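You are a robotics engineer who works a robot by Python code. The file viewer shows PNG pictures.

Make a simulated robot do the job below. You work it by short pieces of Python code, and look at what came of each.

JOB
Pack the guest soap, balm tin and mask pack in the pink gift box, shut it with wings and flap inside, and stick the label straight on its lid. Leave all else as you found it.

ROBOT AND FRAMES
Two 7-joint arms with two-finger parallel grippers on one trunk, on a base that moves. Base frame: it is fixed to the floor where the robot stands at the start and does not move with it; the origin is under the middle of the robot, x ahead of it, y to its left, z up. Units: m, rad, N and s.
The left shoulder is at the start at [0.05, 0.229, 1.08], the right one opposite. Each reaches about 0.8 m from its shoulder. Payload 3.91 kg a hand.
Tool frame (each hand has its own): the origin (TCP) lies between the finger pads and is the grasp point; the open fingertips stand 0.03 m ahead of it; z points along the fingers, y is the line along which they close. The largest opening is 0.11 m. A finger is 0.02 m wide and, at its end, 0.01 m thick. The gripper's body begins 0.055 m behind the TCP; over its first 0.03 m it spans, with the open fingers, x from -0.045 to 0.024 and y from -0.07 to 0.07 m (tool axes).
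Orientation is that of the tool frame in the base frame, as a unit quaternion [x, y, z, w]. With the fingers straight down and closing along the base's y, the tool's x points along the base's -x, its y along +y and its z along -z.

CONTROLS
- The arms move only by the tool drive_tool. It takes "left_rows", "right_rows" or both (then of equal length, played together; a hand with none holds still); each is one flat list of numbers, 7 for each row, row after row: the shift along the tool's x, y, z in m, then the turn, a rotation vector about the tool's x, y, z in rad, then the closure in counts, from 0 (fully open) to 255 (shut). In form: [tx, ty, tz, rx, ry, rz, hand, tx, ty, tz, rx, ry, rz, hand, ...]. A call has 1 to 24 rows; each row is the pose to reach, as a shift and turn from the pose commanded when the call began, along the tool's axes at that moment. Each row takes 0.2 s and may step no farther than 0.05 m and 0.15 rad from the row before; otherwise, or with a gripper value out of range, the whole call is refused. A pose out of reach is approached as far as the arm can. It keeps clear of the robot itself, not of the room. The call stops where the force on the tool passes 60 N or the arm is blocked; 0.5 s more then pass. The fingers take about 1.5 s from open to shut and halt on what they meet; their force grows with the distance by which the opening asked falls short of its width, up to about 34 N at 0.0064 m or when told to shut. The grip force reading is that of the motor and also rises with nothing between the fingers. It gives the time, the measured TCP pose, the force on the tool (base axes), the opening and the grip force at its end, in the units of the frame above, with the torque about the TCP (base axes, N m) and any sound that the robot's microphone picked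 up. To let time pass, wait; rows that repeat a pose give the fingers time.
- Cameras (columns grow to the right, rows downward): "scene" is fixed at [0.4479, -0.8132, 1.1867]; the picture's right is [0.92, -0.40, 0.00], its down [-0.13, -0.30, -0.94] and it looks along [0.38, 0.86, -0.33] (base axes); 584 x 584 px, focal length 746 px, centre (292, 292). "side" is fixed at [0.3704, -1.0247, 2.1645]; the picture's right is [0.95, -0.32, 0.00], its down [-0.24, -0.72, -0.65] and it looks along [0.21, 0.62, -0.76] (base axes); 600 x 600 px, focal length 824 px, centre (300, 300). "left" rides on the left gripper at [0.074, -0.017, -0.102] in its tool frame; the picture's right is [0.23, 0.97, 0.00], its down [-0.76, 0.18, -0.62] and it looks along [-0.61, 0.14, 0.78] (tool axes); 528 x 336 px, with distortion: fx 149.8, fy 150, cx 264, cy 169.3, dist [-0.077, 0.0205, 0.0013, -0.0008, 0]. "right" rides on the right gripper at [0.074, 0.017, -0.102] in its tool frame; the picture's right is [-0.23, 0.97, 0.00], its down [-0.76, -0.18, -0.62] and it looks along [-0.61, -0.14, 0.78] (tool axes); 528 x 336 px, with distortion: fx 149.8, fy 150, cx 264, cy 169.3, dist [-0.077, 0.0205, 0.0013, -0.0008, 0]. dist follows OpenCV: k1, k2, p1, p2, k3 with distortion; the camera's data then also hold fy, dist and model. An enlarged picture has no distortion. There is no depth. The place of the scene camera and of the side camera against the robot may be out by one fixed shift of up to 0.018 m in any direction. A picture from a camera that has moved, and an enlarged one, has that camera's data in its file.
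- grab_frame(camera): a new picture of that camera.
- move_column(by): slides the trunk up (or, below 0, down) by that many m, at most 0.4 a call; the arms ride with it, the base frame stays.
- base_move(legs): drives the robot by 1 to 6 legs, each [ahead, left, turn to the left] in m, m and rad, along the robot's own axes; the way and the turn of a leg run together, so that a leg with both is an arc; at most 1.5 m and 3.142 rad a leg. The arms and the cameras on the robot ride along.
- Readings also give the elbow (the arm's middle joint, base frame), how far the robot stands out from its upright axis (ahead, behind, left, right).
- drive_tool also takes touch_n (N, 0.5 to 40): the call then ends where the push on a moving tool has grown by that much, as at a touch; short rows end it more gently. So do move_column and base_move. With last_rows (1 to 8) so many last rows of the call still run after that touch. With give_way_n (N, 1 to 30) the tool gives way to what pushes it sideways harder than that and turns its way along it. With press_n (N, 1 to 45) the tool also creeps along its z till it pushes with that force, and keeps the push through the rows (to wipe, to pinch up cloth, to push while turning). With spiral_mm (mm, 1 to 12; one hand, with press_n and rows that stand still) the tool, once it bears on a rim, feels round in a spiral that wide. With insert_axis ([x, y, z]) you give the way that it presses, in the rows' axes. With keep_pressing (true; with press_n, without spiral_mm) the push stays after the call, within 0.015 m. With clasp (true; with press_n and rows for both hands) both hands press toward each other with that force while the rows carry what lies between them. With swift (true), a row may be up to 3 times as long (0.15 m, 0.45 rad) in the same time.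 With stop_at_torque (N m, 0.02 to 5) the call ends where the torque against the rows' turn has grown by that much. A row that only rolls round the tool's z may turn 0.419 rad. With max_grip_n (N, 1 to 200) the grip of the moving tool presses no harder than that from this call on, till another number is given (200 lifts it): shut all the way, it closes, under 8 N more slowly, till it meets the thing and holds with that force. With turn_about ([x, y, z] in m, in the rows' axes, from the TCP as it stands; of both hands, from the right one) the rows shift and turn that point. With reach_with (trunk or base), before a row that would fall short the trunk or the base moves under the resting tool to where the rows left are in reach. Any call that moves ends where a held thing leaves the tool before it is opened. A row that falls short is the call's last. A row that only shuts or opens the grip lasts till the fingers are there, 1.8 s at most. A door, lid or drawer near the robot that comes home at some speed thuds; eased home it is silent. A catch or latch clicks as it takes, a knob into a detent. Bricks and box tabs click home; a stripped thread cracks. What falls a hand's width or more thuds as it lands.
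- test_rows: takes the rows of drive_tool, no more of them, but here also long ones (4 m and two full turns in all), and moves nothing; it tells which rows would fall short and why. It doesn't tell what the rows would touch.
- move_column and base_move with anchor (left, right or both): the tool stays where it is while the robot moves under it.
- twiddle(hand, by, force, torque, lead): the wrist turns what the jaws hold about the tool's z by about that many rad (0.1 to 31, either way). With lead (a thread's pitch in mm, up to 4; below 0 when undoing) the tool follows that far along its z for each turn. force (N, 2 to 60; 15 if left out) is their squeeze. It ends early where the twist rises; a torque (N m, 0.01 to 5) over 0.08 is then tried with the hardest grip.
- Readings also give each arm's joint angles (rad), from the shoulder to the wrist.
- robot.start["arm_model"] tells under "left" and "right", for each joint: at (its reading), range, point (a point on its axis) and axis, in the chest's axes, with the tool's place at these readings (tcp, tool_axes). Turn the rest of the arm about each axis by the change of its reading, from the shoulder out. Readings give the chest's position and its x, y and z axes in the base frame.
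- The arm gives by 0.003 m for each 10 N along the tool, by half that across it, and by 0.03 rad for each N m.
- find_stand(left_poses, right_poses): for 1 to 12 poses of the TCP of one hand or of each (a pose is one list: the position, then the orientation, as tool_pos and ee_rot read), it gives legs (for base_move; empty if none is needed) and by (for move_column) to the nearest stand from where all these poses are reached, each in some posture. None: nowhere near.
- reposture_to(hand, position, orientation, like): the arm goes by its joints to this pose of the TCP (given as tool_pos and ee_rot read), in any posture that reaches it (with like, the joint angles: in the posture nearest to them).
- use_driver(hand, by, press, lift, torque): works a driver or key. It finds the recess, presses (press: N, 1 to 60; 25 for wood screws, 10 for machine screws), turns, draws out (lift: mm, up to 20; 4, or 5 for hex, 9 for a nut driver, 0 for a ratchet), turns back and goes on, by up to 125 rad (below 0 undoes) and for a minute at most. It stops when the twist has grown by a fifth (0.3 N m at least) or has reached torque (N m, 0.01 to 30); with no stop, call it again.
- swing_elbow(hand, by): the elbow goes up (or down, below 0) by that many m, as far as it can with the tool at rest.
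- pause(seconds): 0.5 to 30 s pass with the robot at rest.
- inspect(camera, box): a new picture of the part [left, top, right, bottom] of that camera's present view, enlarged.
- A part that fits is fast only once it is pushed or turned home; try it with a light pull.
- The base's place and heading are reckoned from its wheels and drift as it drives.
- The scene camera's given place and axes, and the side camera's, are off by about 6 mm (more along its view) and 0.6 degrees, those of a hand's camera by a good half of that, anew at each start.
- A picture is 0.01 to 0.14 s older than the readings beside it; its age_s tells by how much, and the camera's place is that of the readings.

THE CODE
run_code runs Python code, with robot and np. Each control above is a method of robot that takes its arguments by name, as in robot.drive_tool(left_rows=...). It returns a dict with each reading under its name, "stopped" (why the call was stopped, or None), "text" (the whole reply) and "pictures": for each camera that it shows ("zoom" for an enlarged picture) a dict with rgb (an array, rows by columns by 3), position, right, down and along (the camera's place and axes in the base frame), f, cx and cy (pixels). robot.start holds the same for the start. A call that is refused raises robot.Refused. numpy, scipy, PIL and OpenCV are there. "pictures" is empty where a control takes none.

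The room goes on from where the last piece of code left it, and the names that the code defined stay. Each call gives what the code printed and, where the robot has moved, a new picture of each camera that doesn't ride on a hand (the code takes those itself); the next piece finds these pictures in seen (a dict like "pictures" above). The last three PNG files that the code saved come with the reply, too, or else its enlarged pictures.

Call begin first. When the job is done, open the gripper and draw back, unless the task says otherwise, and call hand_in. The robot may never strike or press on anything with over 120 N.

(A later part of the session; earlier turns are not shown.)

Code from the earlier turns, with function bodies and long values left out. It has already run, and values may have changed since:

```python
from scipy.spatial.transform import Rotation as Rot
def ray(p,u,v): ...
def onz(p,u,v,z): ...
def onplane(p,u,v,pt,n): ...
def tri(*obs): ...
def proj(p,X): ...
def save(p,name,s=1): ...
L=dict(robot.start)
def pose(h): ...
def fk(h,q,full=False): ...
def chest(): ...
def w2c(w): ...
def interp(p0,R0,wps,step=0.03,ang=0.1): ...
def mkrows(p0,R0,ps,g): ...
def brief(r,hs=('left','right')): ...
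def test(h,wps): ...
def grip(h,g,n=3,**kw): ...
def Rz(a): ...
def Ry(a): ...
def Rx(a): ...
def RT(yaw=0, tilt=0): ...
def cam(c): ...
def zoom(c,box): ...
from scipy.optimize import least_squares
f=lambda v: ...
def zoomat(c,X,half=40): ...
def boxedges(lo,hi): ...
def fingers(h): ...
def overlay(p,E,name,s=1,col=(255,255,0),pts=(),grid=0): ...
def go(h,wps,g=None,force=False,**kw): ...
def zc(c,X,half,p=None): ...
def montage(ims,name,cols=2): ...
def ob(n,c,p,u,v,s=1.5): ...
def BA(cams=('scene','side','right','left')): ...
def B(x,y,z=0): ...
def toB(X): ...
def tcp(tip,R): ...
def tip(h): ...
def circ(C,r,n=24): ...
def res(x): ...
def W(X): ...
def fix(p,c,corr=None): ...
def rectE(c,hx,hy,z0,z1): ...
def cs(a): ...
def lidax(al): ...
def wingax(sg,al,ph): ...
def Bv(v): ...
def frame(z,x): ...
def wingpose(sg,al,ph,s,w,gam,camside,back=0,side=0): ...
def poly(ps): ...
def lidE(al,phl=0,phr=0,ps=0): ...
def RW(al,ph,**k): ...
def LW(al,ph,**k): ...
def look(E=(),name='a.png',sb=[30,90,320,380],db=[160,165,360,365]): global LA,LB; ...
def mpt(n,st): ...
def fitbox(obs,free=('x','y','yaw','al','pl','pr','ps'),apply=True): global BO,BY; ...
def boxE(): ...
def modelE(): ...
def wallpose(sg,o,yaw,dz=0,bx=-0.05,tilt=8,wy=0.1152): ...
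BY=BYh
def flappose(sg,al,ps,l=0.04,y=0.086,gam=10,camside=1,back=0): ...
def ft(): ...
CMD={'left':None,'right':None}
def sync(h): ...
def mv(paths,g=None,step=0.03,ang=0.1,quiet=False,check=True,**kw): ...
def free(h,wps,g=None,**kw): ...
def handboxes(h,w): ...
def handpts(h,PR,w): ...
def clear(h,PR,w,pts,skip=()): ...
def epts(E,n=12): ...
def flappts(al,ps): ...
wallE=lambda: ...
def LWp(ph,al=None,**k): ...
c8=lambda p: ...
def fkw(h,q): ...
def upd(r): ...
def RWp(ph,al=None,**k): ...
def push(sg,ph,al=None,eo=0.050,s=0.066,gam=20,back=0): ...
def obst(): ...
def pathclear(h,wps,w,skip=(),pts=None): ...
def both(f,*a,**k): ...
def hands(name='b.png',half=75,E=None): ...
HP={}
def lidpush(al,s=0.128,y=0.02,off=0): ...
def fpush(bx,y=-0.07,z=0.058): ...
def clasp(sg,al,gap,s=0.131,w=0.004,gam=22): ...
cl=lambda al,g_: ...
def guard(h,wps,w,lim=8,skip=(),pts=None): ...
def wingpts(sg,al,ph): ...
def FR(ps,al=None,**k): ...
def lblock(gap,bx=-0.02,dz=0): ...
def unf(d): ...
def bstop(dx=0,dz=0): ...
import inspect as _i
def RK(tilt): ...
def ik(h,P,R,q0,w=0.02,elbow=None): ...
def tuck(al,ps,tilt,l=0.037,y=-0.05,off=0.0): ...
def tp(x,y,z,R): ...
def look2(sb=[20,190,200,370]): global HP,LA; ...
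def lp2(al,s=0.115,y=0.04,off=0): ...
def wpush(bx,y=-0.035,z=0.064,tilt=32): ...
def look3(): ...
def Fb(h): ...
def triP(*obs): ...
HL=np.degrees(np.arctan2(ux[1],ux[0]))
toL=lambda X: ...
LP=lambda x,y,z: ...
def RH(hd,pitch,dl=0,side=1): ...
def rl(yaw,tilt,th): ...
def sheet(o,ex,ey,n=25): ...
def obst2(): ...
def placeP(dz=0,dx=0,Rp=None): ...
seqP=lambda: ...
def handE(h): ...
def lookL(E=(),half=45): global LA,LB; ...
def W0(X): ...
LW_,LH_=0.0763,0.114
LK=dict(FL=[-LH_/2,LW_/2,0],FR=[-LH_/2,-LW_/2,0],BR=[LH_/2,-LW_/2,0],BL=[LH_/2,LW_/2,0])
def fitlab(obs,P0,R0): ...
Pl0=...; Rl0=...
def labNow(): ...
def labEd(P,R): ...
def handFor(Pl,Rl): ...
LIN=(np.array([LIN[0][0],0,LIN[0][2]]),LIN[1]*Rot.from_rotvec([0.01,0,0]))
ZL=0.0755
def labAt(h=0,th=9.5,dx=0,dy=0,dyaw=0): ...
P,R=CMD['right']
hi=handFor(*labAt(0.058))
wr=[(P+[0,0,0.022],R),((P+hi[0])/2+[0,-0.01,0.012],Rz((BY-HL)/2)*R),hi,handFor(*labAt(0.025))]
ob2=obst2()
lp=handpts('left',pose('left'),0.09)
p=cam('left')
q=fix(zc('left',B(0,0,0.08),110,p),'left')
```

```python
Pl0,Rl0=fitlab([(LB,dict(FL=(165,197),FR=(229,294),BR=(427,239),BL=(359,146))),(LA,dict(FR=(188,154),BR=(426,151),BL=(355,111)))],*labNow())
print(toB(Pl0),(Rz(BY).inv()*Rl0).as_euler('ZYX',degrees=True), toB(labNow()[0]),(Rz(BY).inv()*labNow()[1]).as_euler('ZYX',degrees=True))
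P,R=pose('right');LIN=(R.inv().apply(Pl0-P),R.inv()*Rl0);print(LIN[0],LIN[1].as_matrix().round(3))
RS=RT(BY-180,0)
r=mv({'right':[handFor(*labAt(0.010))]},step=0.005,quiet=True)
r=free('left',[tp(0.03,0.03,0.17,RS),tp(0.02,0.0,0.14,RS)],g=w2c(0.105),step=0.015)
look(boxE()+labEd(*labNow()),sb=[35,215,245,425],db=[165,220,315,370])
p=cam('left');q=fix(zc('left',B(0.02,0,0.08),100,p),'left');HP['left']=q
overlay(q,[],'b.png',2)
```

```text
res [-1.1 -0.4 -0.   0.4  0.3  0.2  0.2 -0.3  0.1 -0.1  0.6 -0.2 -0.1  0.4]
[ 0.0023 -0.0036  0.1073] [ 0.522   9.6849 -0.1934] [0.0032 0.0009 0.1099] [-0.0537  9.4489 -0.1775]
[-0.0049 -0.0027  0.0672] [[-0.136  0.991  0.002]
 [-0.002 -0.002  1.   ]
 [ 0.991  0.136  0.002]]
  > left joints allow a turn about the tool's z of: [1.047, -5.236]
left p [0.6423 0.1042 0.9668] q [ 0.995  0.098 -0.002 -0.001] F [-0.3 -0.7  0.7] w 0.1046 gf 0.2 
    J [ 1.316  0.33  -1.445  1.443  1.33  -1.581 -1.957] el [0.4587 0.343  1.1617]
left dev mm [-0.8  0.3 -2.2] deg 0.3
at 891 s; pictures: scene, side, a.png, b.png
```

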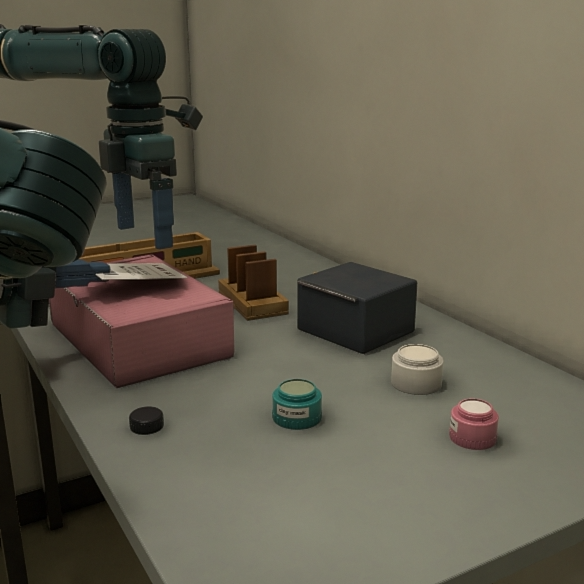

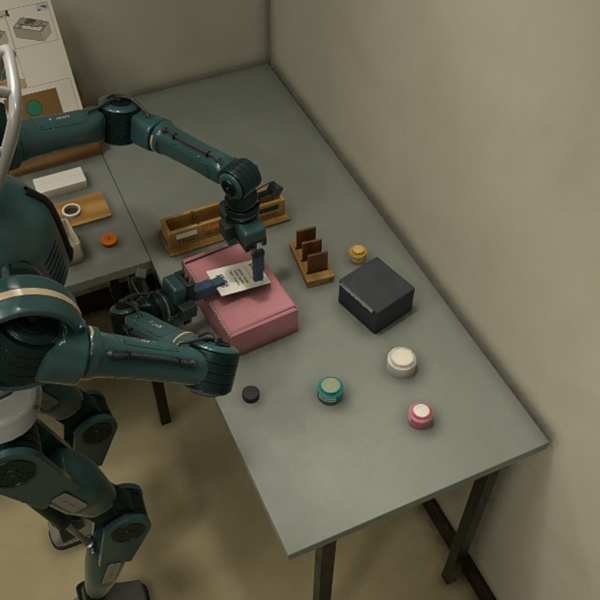

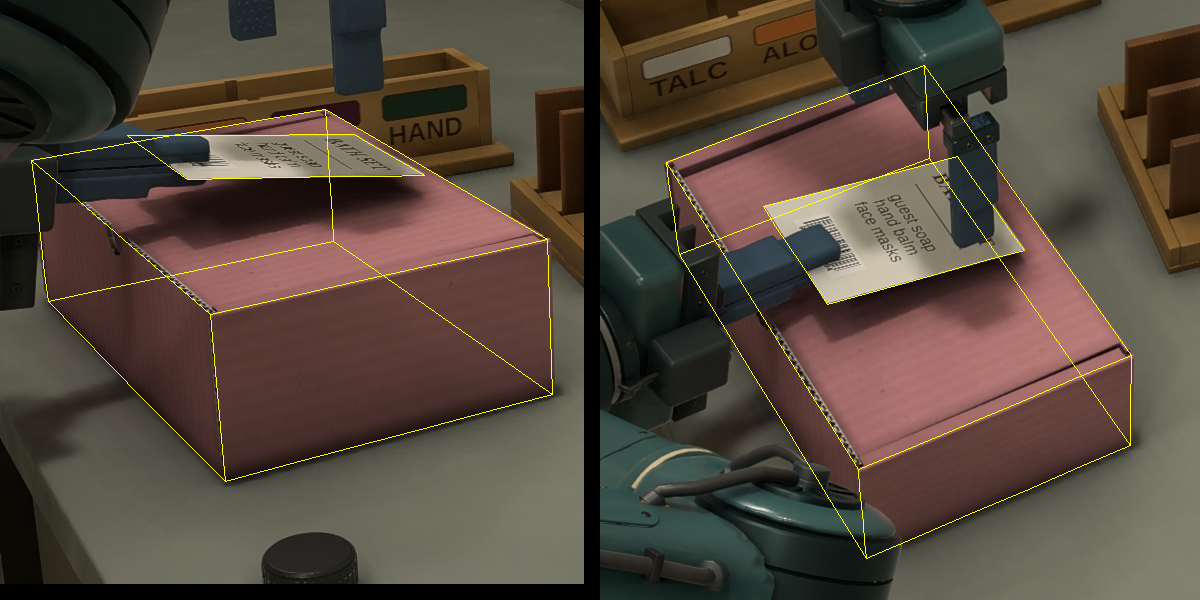

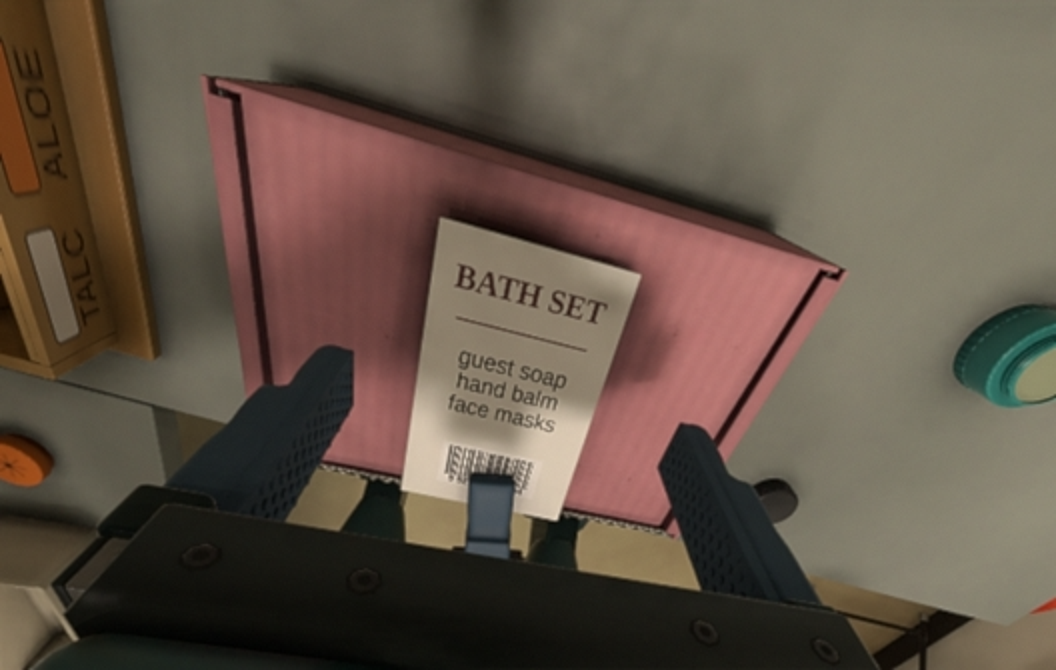

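```python
q=HP['left'];Pl0,Rl0=labNow()
def oz(uv,z): return toB(onz(q,uv[0]/2,uv[1]/2,z)) if len(_i.signature(onz).parameters)==4 else toB(onz(q,np.array(uv)/2,z))
c1,c2=oz((203,74),0.8735),oz((848,271),0.8735);print(c1,c2,np.degrees(np.arctan2(-(c1-c2)[0],(c1-c2)[1])))
cc={k:oz(uv,(Pl0+Rl0.apply(LK[k]))[2]) for k,uv in dict(BL=(440,217),BR=(640,274),FL=(401,489),FR=(559,521)).items()};print(cc)
for a_,b_ in(('BL','BR'),('FL','FR')): d=cc[a_]-cc[b_];print(np.degrees(np.arctan2(-d[0],d[1])))
for a_,b_ in(('BL','FL'),('BR','FR')): d=cc[a_]-cc[b_];print(np.degrees(np.arctan2(d[1],d[0])))
s1,s2=oz((245,390),0.8735),oz((725,458),0.8735)
for d in(c1-s1,c2-s2): print('side',np.degrees(np.arctan2(d[1],d[0])))
print(toB(Pl0),(Rz(BY).inv()*Rl0).as_euler('ZYX',degrees=True))
```

```text
[0.08   0.1181 0.0745] [ 0.0799 -0.1168  0.0745] -0.03353261299483233
{'BL': array([0.0608, 0.0386, 0.0845]), 'BR': array([ 0.0607, -0.0362,  0.0847]), 'FL': array([-0.0491,  0.0387,  0.1038]), 'FR': array([-0.0495, -0.037 ,  0.104 ])}
-0.07625107051304733
-0.3168323003699634
-0.05421457353132702
0.40561653447875134
side 0.003982952472426348
side -1.1242719305563673
[0.0029 0.001  0.0943] [ 0.232   9.7392 -0.1585]
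at 891 s; pictures: none, as the robot has not moved
```

```python
r=mv({'left':[tp(0.044,0.0,0.105,RS)]},g={'left':w2c(0.03)},step=0.008,quiet=True)
def Mb(h): return Rz(BY).inv().apply(L[h+'_moment'])
for h_ in(0.004,0.002,0.0005,-0.001,-0.0025,-0.004):
    r=mv({'right':[handFor(*labAt(h_,dy=-0.0005))]},step=0.002,quiet=True)
    s=ft();Pl0,Rl0=labNow();print(h_,s[s.index('right'):],np.round(toB(Pl0+Rl0.apply([LH_/2,0,0])),4),np.round((Rz(BY).inv()*Rl0).as_euler('ZYX',degrees=True),2))
    if Mb('right')[1]<-0.1 or Fb('right')[2]>2: break
HH=h_
def lookP(E=()):
    global LA,LB
    LA=fix(zoom('scene',[60,230,220,340]),'scene');LB=fix(zoom('side',[185,240,295,320]),'side')
    p=cam('right');q=fix(zc('right',tip('right'),50,p),'right');HP['right']=q
    p=cam('left');q2=fix(zc('left',B(0.01,0,0.08),85,p),'left');HP['left']=q2
    montage([overlay(LA,E,None),overlay(LB,E,None),overlay(q,E,None,1.12),overlay(q2,E,None,1.12)],'a.png')
lookP()
```

```text
0.004 right F[-0.6  0.   0. ] M[-0.02  0.    0.  ] w0.0000 [0.0595 0.0005 0.0781] [ 0.23  9.74 -0.16]
0.002 right F[ 0.6 -0.8 -0.7] M[ 0.02  0.01 -0.02] w0.0000 [ 0.0581 -0.0004  0.0762] [ 0.23  9.74 -0.16]
0.0005 right F[ 0.3 -0.4  0.1] M[ 0.02  0.02 -0.02] w0.0000 [0.058  0.0004 0.0743] [ 0.23  9.74 -0.16]
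-0.001 right F[0.  0.  0.4] M[ 0.02 -0.05 -0.04] w0.0000 [0.0582 0.0001 0.0745] [ 0.12  9.63 -0.17]
-0.0025 right F[ 0.9 -0.4  1.2] M[ 0.08 -0.26 -0.08] w0.0000 [0.0584 0.0003 0.0727] [ 0.06  9.33 -0.01]
at 902 s; pictures: scene, side, a.png
```

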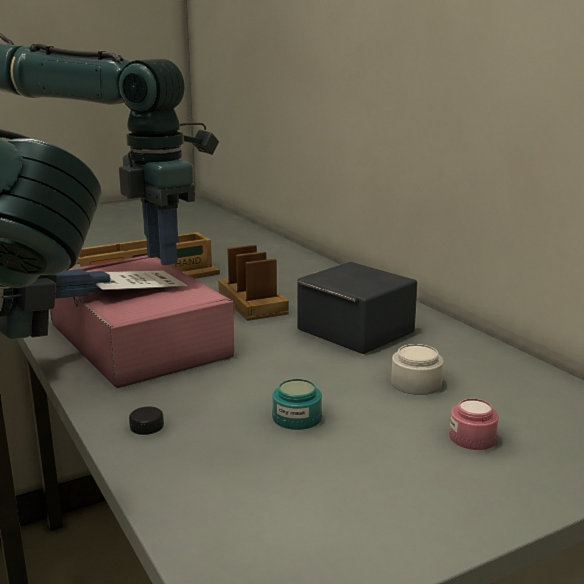

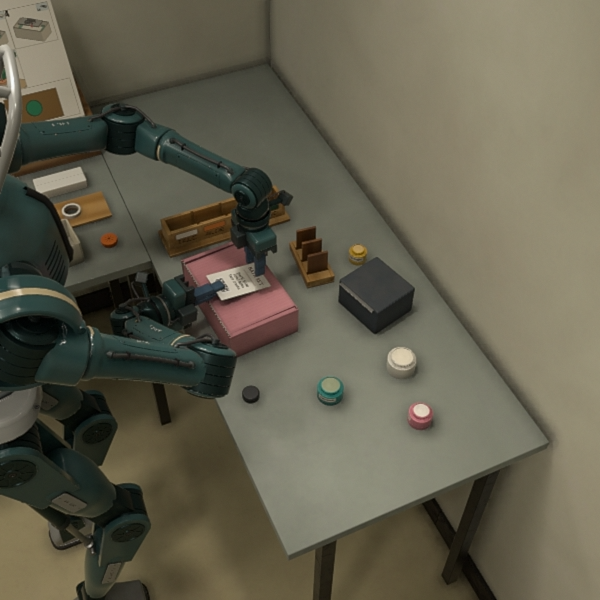

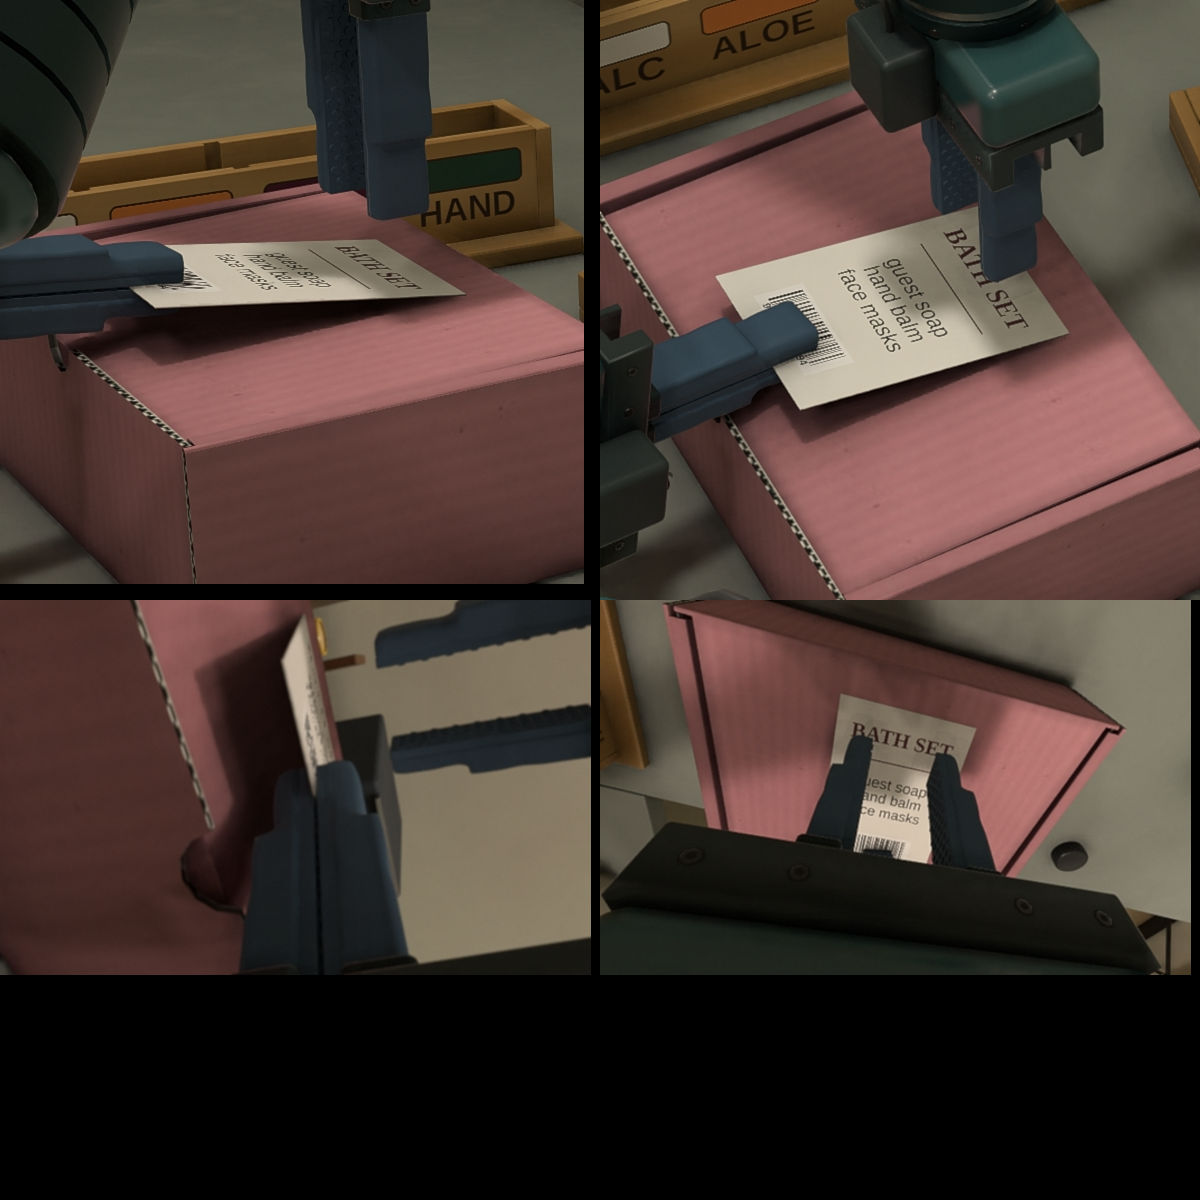

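```python
r=mv({'left':[tp(0.056,0.0,0.095,RS),tp(0.056,0.0,0.083,RS)]},step=0.005,quiet=True)
for z in(0.080,0.078,0.0768,0.0756,0.0744,0.0732,0.072):
    r=mv({'left':[tp(0.056,0.0,z,RS)]},step=0.002,quiet=True)
    s=ft();print(z,s,np.round(toB(tip('left')),4))
    if Fb('left')[2]>3: break
ZP=z
lookP()
```

```text
0.08 left F[0.8 0.6 0.1] M[0.03 0.03 0.04] w0.0302 right F[1.1 0.1 1.4] M[ 0.06 -0.23 -0.03] w0.0000 [0.055  0.0003 0.0798]
0.078 left F[0.2 0.7 2.8] M[ 0.    0.02 -0.01] w0.0299 right F[ 0.6 -0.4  1.9] M[ 0.13 -0.25 -0.02] w0.0000 [0.0545 0.0012 0.0792]
at 907 s; pictures: scene, side, a.png
```

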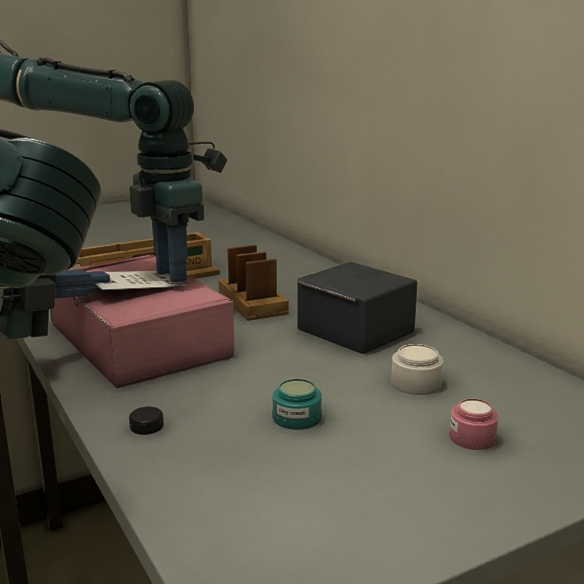

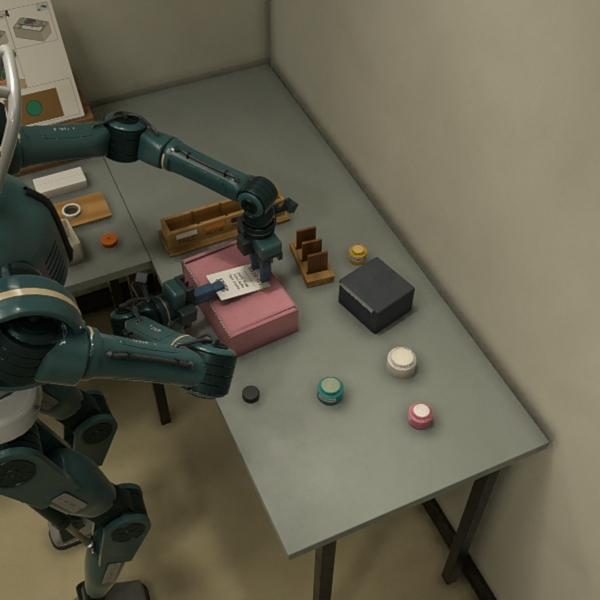

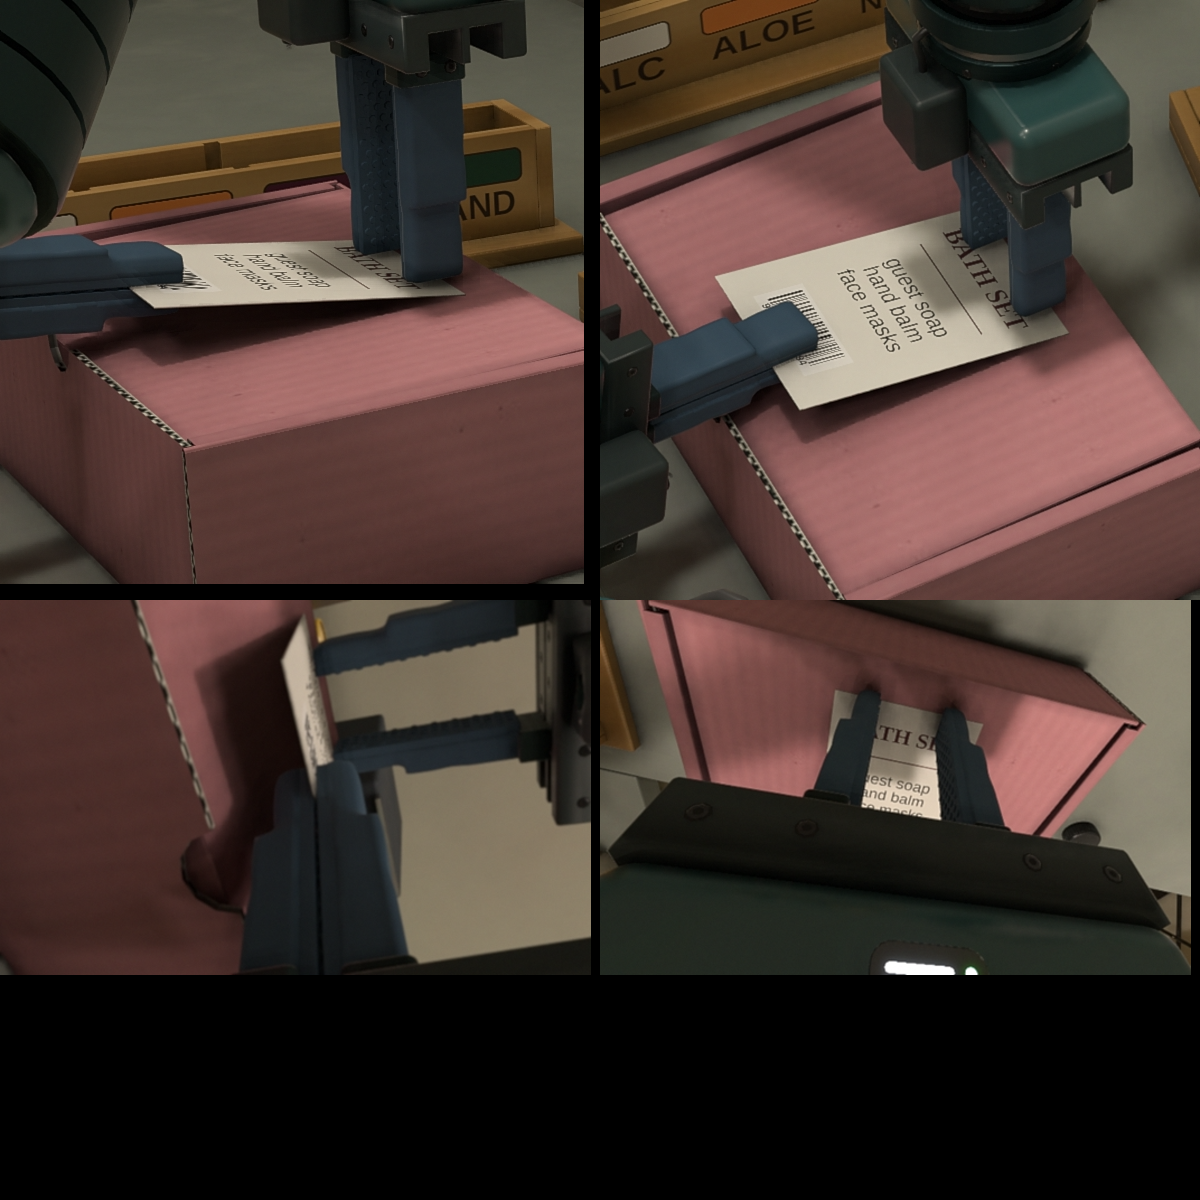

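```python
r=mv({'left':[tp(0.056,0.0,0.0765,RS)]},step=0.002,quiet=True)
print(ft())
P,R=CMD['right']
r=mv({'right':[(P+[0,0,0.0015],R)]},step=0.002,quiet=True)
r=mv({'right':[(P+[0,0,0.003],R)]*4},g={'right':w2c(0.005)},step=0.002,quiet=True)
print(ft())
lookP()
```

```text
left F[0.8 1.5 5.8] M[ 0.04  0.08 -0.04] w0.0299 right F[ 0.4 -0.2  0.6] M[ 0.07 -0.25 -0.05] w0.0000
left F[-0.3  0.6  6.1] M[ 0.03  0.06 -0.03] w0.0299 right F[-0.7 -0.3 -0.5] M[ 0.02 -0.    0.04] w0.0042
at 910 s; pictures: scene, side, a.png
```

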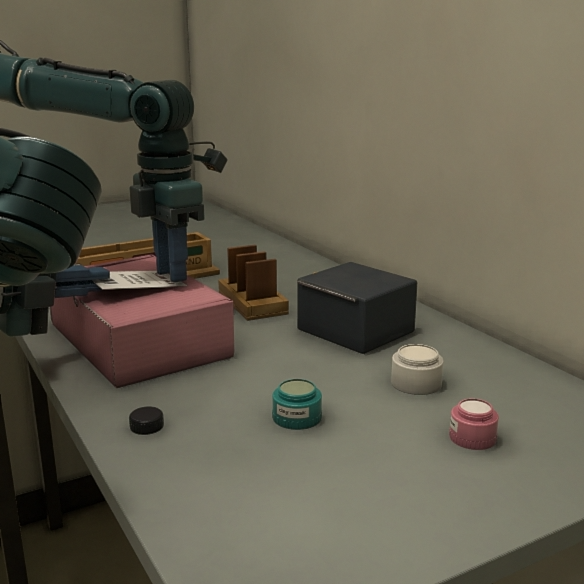

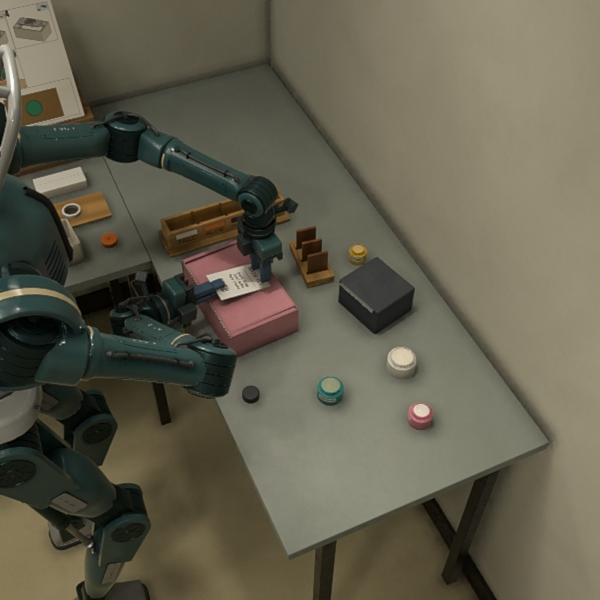

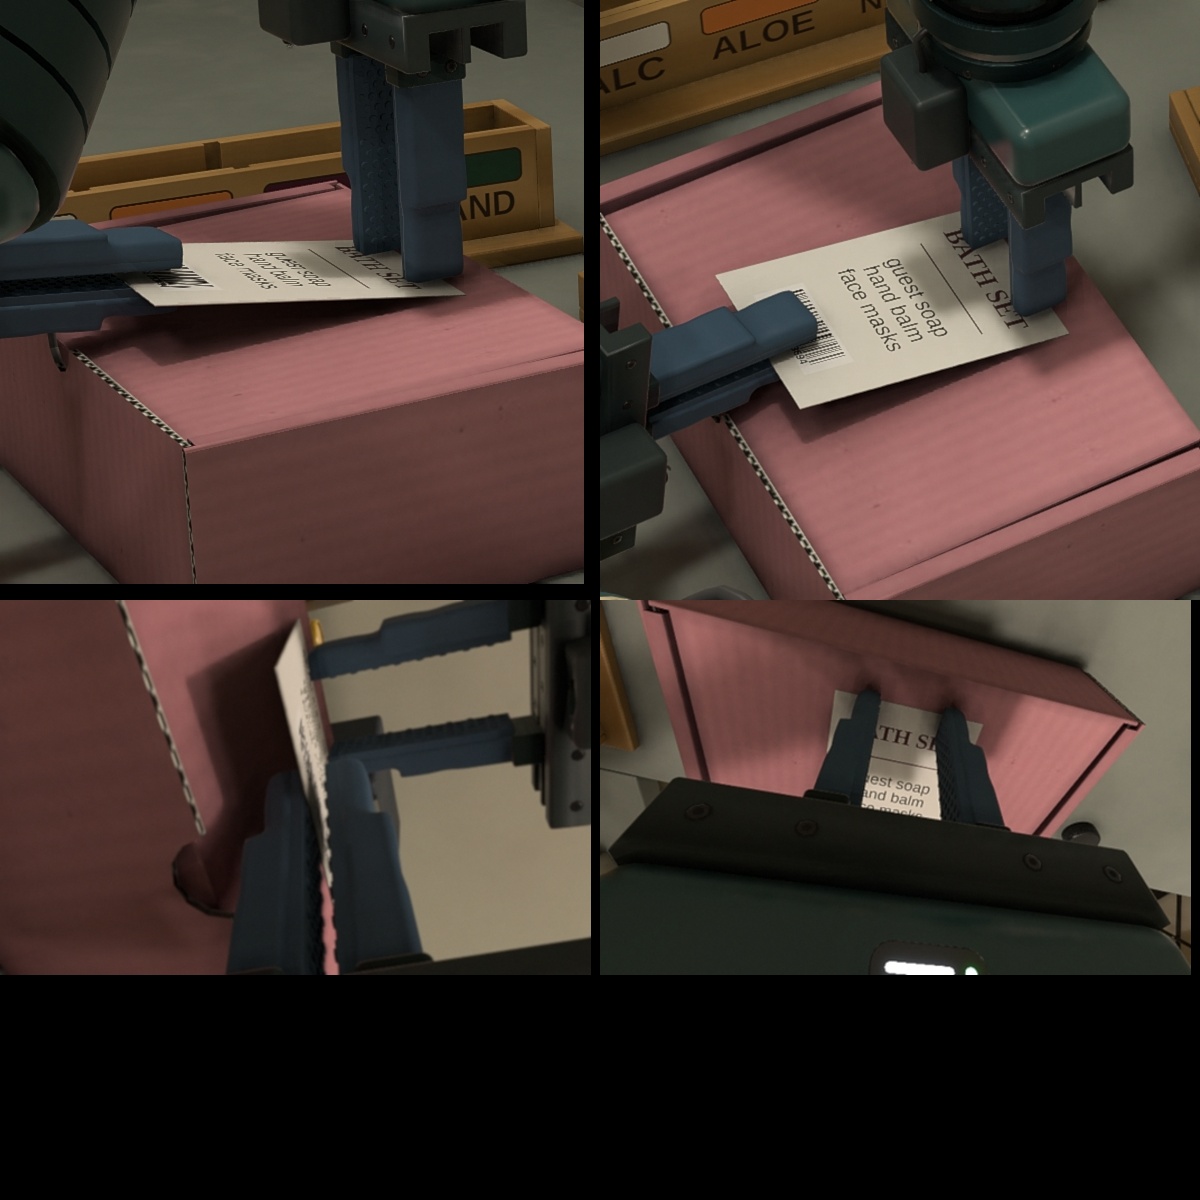

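```python
P,R=CMD['right']
r=mv({'right':[(P+Bv([-0.012,0,0]),R)]},step=0.002,quiet=True)
print(ft())
r=mv({'right':[(P+Bv([-0.030,0,-0.001]),R)]},step=0.002,quiet=True)
print(ft())
lookP()
```

```text
left F[-0.1  0.1  5.3] M[ 0.05  0.04 -0.05] w0.0298 right F[ 0.7 -0.8 -1.5] M[-0.02  0.   -0.03] w0.0042
left F[-1.6 -0.8  2.7] M[ 0.02  0.01 -0.01] w0.0298 right F[-0.7  0.4 -0.7] M[-0.03  0.03 -0.03] w0.0041
at 917 s; pictures: scene, side, a.png
```

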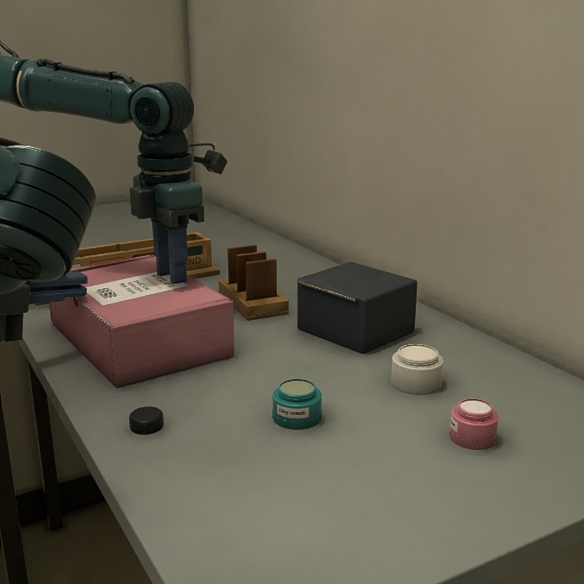

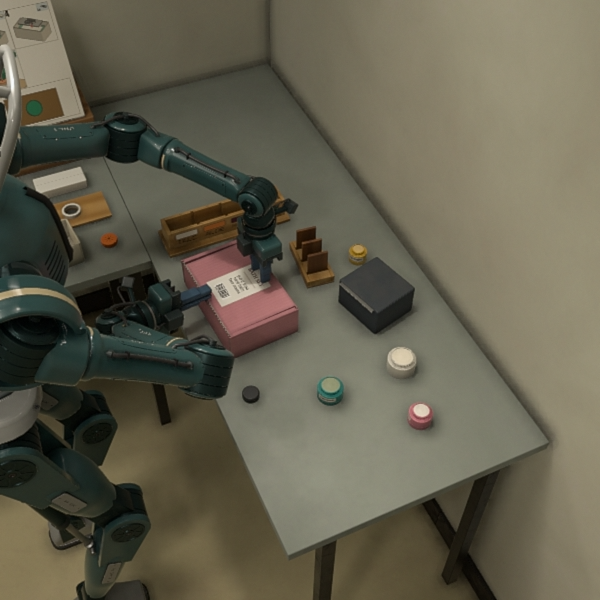

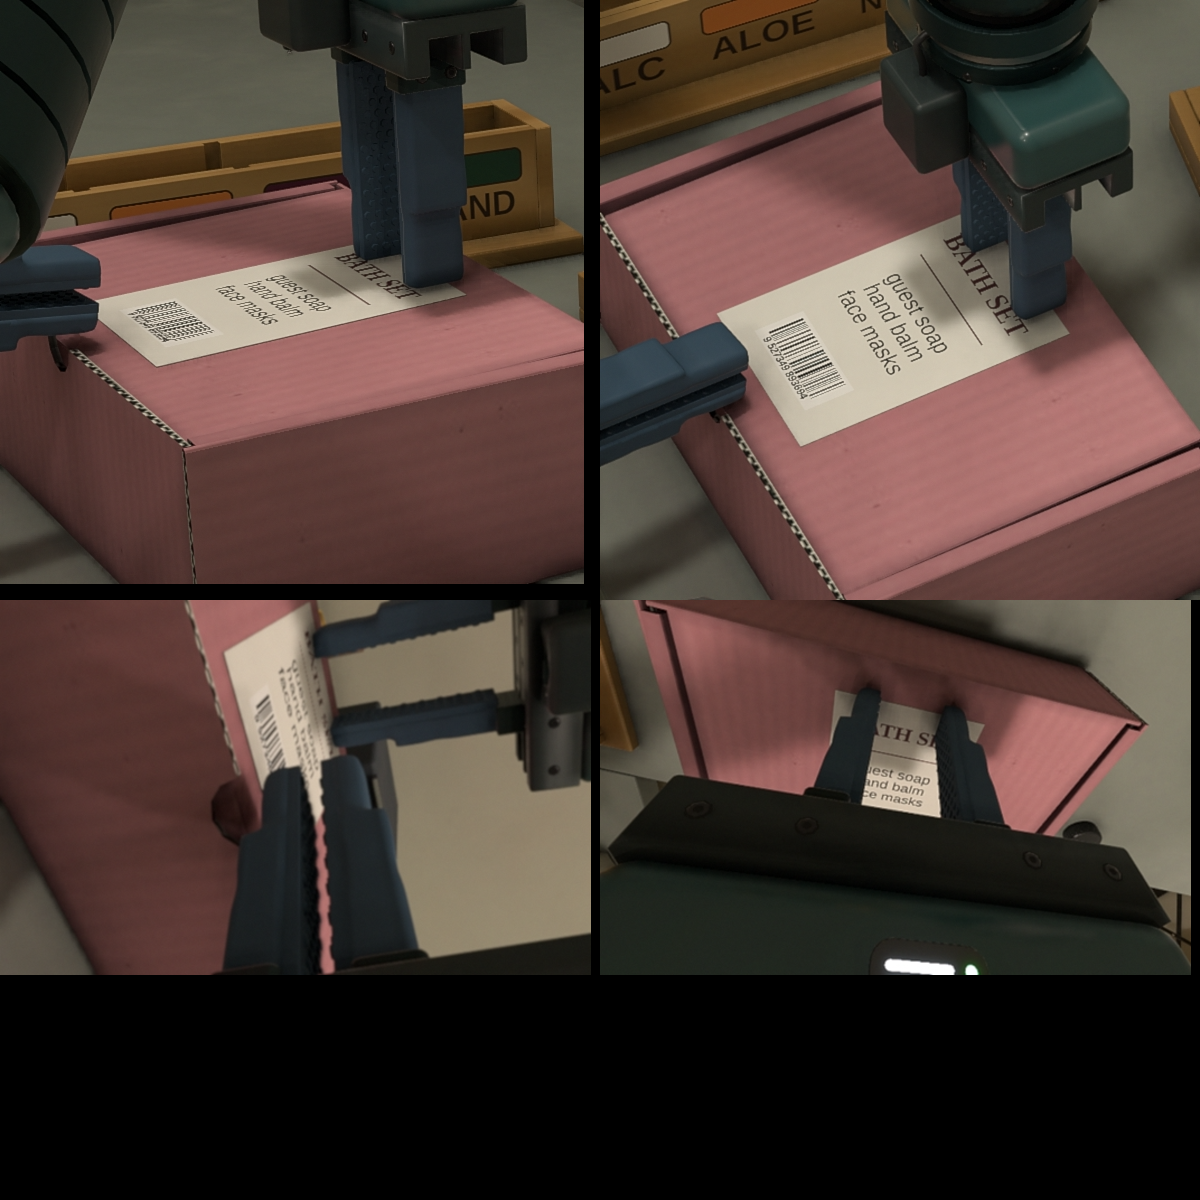

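```python
r=mv({'left':[tp(0.056,0.0,0.0748,RS)]},step=0.002,quiet=True)
print(ft(),toB(tip('left')))
r=mv({'left':[tp(0.056,0.0,0.085,RS)]},step=0.003,quiet=True)
P,R=CMD['right']
wr=[(P+Bv([-0.004,0,0.02]),R),(P+Bv([0,-0.04,0.07]),R),(P+Bv([0.03,-0.20,0.10]),R)]
print(test('right',wr),pathclear('right',wr,0.005,pts=obst2()))
r=mv({'right':wr},step=0.02)
r=mv({'left':[tp(0.02,0.0,0.14,RS)]},g={'left':w2c(0.105)},step=0.012,quiet=True)
print(ft(),L['left_elbow'])
look([],sb=[35,215,245,425],db=[165,220,315,370])
p=cam('left');q=fix(zc('left',B(0.02,0,0.08),100,p),'left');HP['left']=q
overlay(q,[],'b.png',2)
```

```text
left F[0.5 0.3 6.2] M[ 0.05 -0.02  0.03] w0.0298 right F[ 0.1 -0.7 -0.2] M[-0.01  0.    0.02] w0.0041 [0.0554 0.0002 0.0763]
every row is in reach (('tip', 16), 0, 19)
  > right joints allow a turn about the tool's z of: [6.283, -0.524]
right p [ 0.6017 -0.1147  0.9964] q [0.448 0.617 0.531 0.369] F [ 0.2  0.  -0.5] w 0.0041 gf 0.1 
    J [ 1.417  0.862 -2.306  2.3   -0.637 -1.386 -2.623] el [ 0.4632 -0.4257  1.1895]
right dev mm [ 0.3 -1.9 -0.7] deg 0.32
left F[ 0.2  0.7 -0.1] M[-0.01  0.02 -0.02] w0.1055 right F[-0.3 -0.6  0. ] M[-0.01 -0.04 -0.01] w0.0041 [0.463, 0.3438, 1.161]
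at 925 s; pictures: scene, side, a.png, b.png
```

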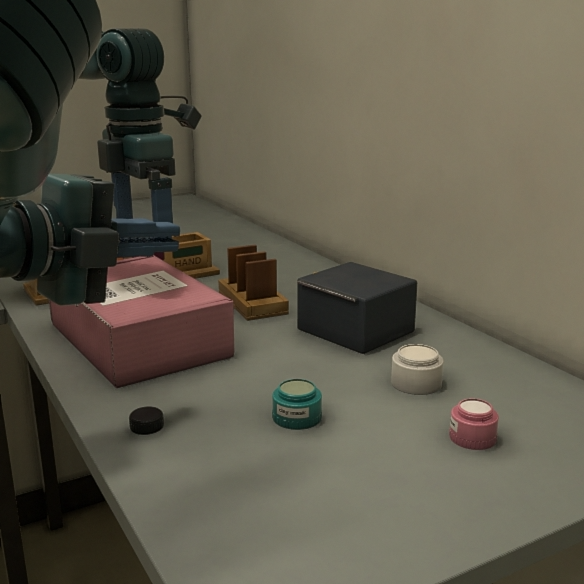

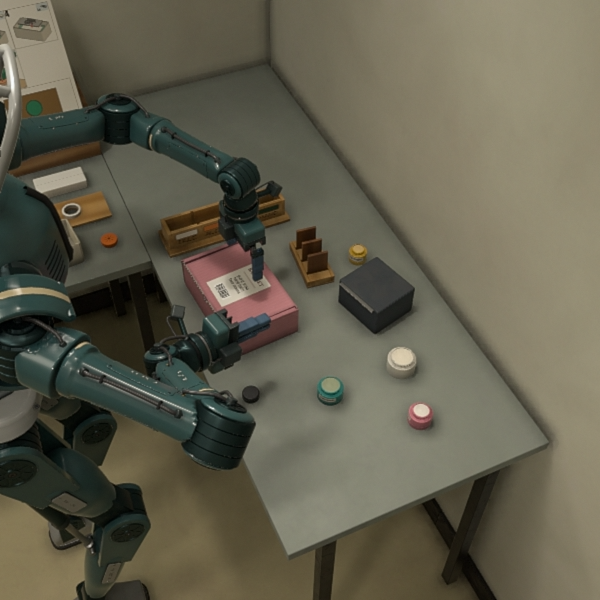

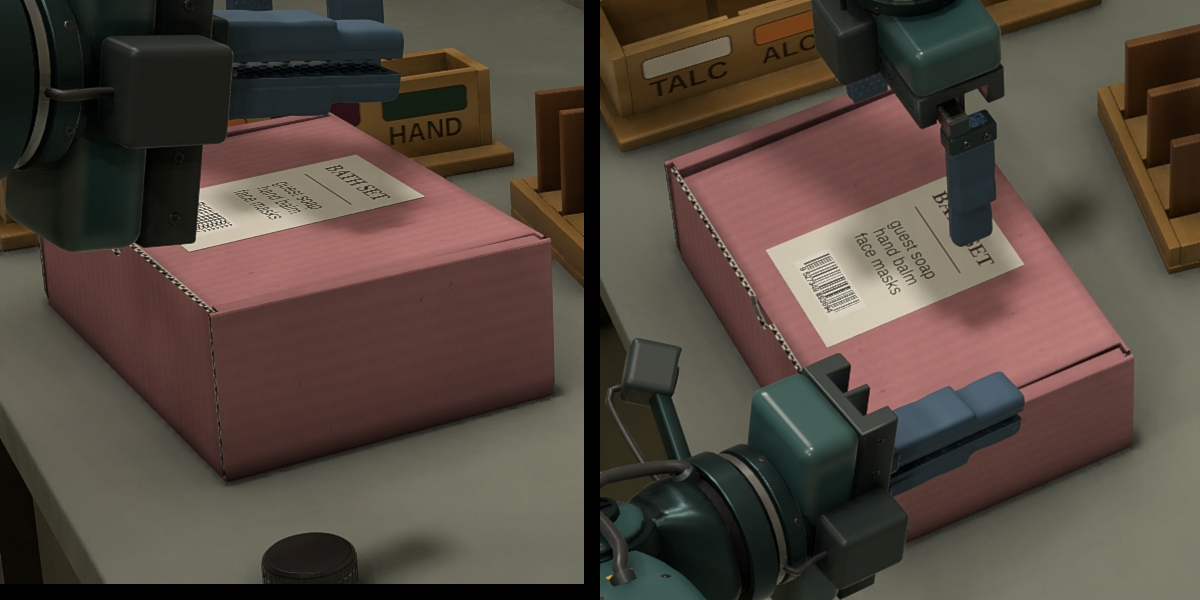

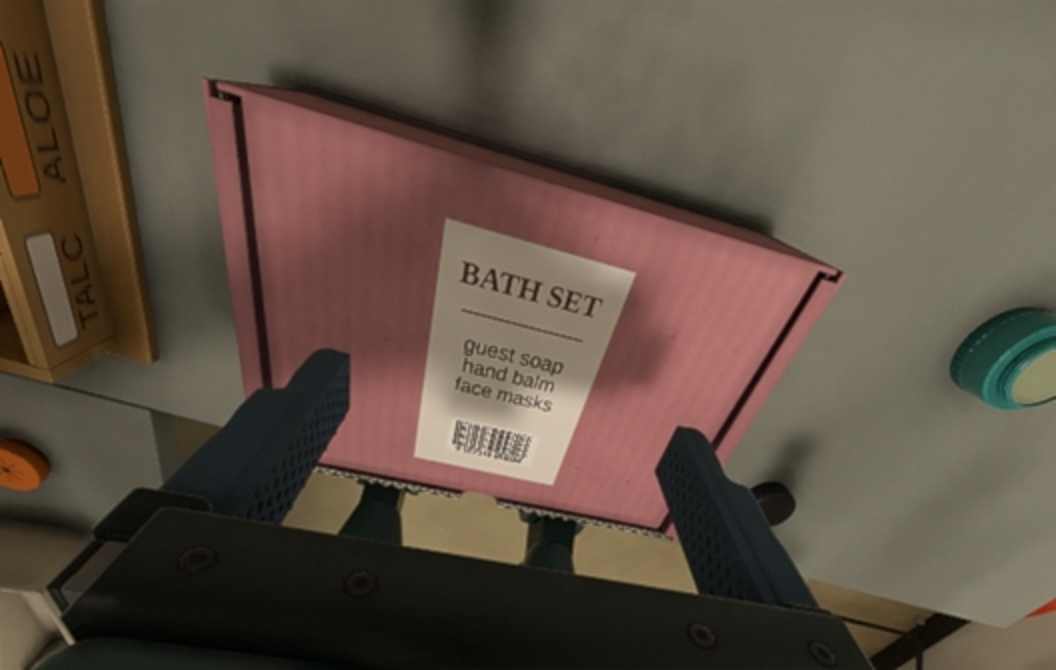

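```python
P,R=CMD['right']
wr=[(P+np.array([0.03,-0.13,0.10]),R)]
print(test('right',wr));r=mv({'right':wr},step=0.025,quiet=True)
def dab(bx,dz=0):
    z=0.0742-(0.048-bx)*0.017+dz
    mv({'left':[tp(bx,0.0005,0.084,RS)]},step=0.012,quiet=True)
    mv({'left':[tp(bx,0.0005,z+0.003,RS),tp(bx,0.0005,z,RS)]},step=0.004,quiet=True)
    ft();f=Fb('left');zt=toB(tip('left'))[2]
    mv({'left':[tp(bx,0.0005,0.084,RS)]},step=0.006,quiet=True)
    return np.round(f,1),round(zt,4)
r=mv({'left':[tp(0.002,0.0,0.10,RS),tp(0.002,0.0,0.086,RS)]},g={'left':w2c(0.008)},step=0.008,quiet=True)
for bx in(0.002,0.025,0.048,-0.021,-0.044): print(bx,dab(bx))
grip('left',w2c(0.05),4)
for bx in(-0.044,-0.021,0.002,0.025,0.048): print(bx,dab(bx))
print(L['left_elbow'])
look([],sb=[35,215,245,425],db=[165,220,315,370])
```

```text
every row is in reach
0.002 (array([-0. , -0.6,  5.9]), np.float64(0.0751))
0.025 (array([-1.3,  1.7,  6.3]), np.float64(0.0754))
0.048 (array([-1.2,  1.4,  6.3]), np.float64(0.0759))
-0.021 (array([-1.2,  1.8,  7. ]), np.float64(0.0745))
-0.044 (array([-1.9,  1.8,  6.1]), np.float64(0.0735))
  > left joints allow a turn about the tool's z of: [1.222, -5.061]
left p [0.5801 0.092  0.9107] q [ 0.995  0.096 -0.002  0.001] F [0.3 0.4 0.2] w 0.0506 gf 0.1 
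    J [ 1.192  0.391 -1.511  1.663  1.218 -1.517 -1.784] el [0.4422 0.3611 1.1218]
-0.044 (array([-0.9,  0.5,  4.5]), np.float64(0.0737))
-0.021 (array([-1.1,  1.5,  6.6]), np.float64(0.0745))
0.002 (array([-1.2,  1.1,  6.5]), np.float64(0.0754))
0.025 (array([-0.1,  1.1,  7.4]), np.float64(0.0763))
0.048 (array([-1.1,  2.4,  6.9]), np.float64(0.0761))
[0.4637, 0.3263, 1.1366]
at 967 s; pictures: scene, side, a.png
```

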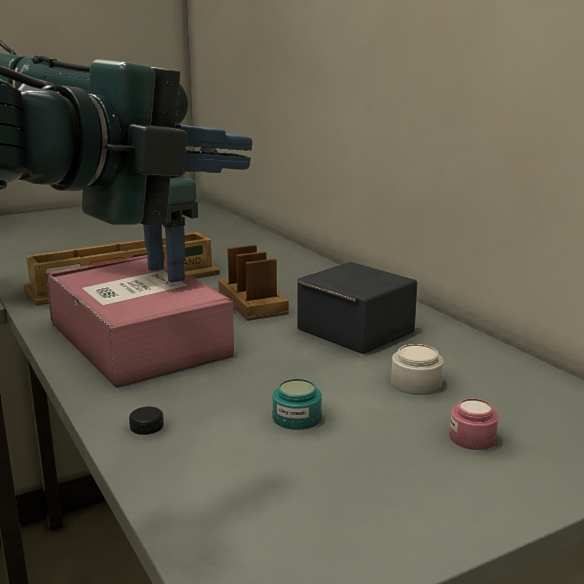

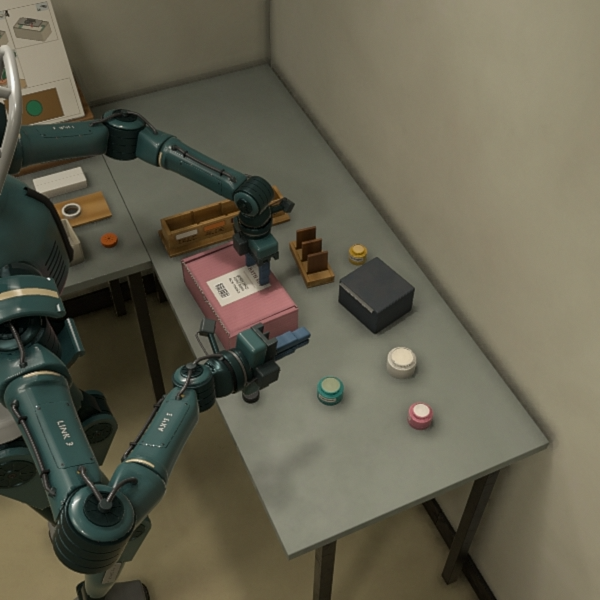

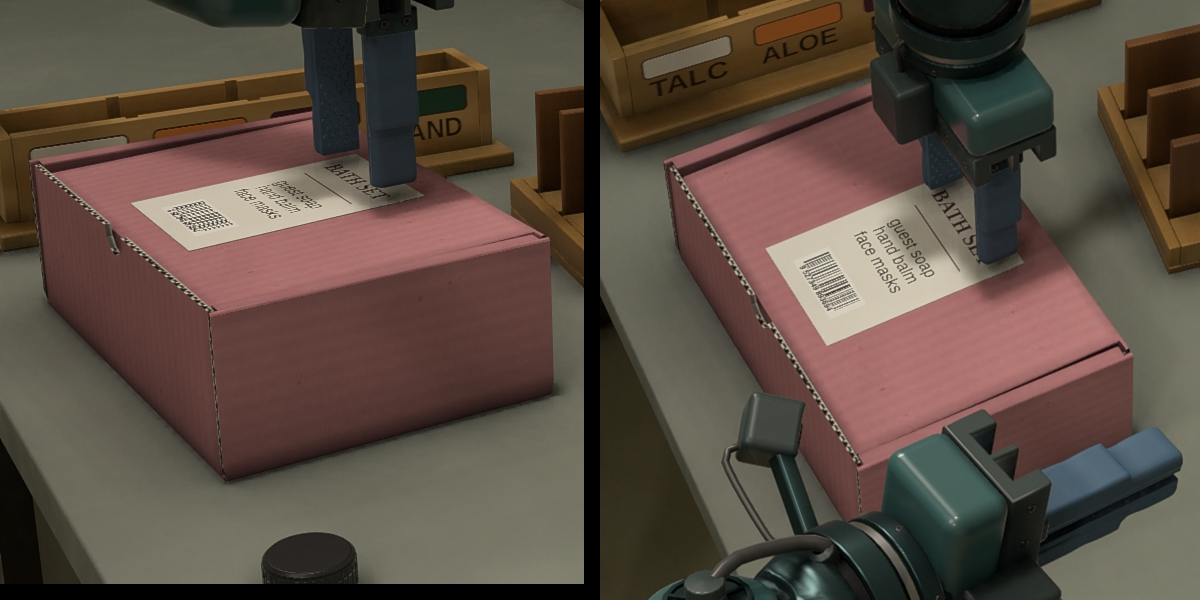

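```python
print(dab(0.002,-0.0025))
LB0=LB
mv({'left':[tp(0.002,0.0005,0.0775,RS),tp(0.002,0.0005,0.0748,RS)]},step=0.003,quiet=True)
print(ft(),toB(tip('left')))
mv({'left':[tp(0.002,-0.0095,0.0748,RS)]},step=0.002,quiet=True)
print(ft(),toB(tip('left')))
mv({'left':[tp(0.002,-0.0085,0.0755,RS),tp(0.002,-0.0085,0.085,RS)]},step=0.003,quiet=True)
mv({'left':[tp(0.02,-0.008,0.14,RS)]},g={'left':w2c(0.105)},step=0.012,quiet=True)
look(boxE(),sb=[35,215,245,425],db=[165,220,315,370])
p=cam('left');q=fix(zc('left',B(0.02,-0.008,0.08),100,p),'left');HP['left']=q
overlay(q,[],'b.png',2)
```

```text
(array([-2.2,  2.4,  9.9]), np.float64(0.0742))
left F[-0.1  0.4  3.3] M[-0.   -0.01 -0.02] w0.0502 right F[-0.5 -0.3 -0.7] M[0.04 0.01 0.  ] w0.0041 [0.0013 0.0013 0.075 ]
left F[-0.2  2.9  5.6] M[ 0.08 -0.07  0.03] w0.0504 right F[ 0.4  0.1 -0.4] M[ 0.04 -0.03  0.01] w0.0041 [ 0.0021 -0.0082  0.0754]
at 979 s; pictures: scene, side, a.png, b.png
```

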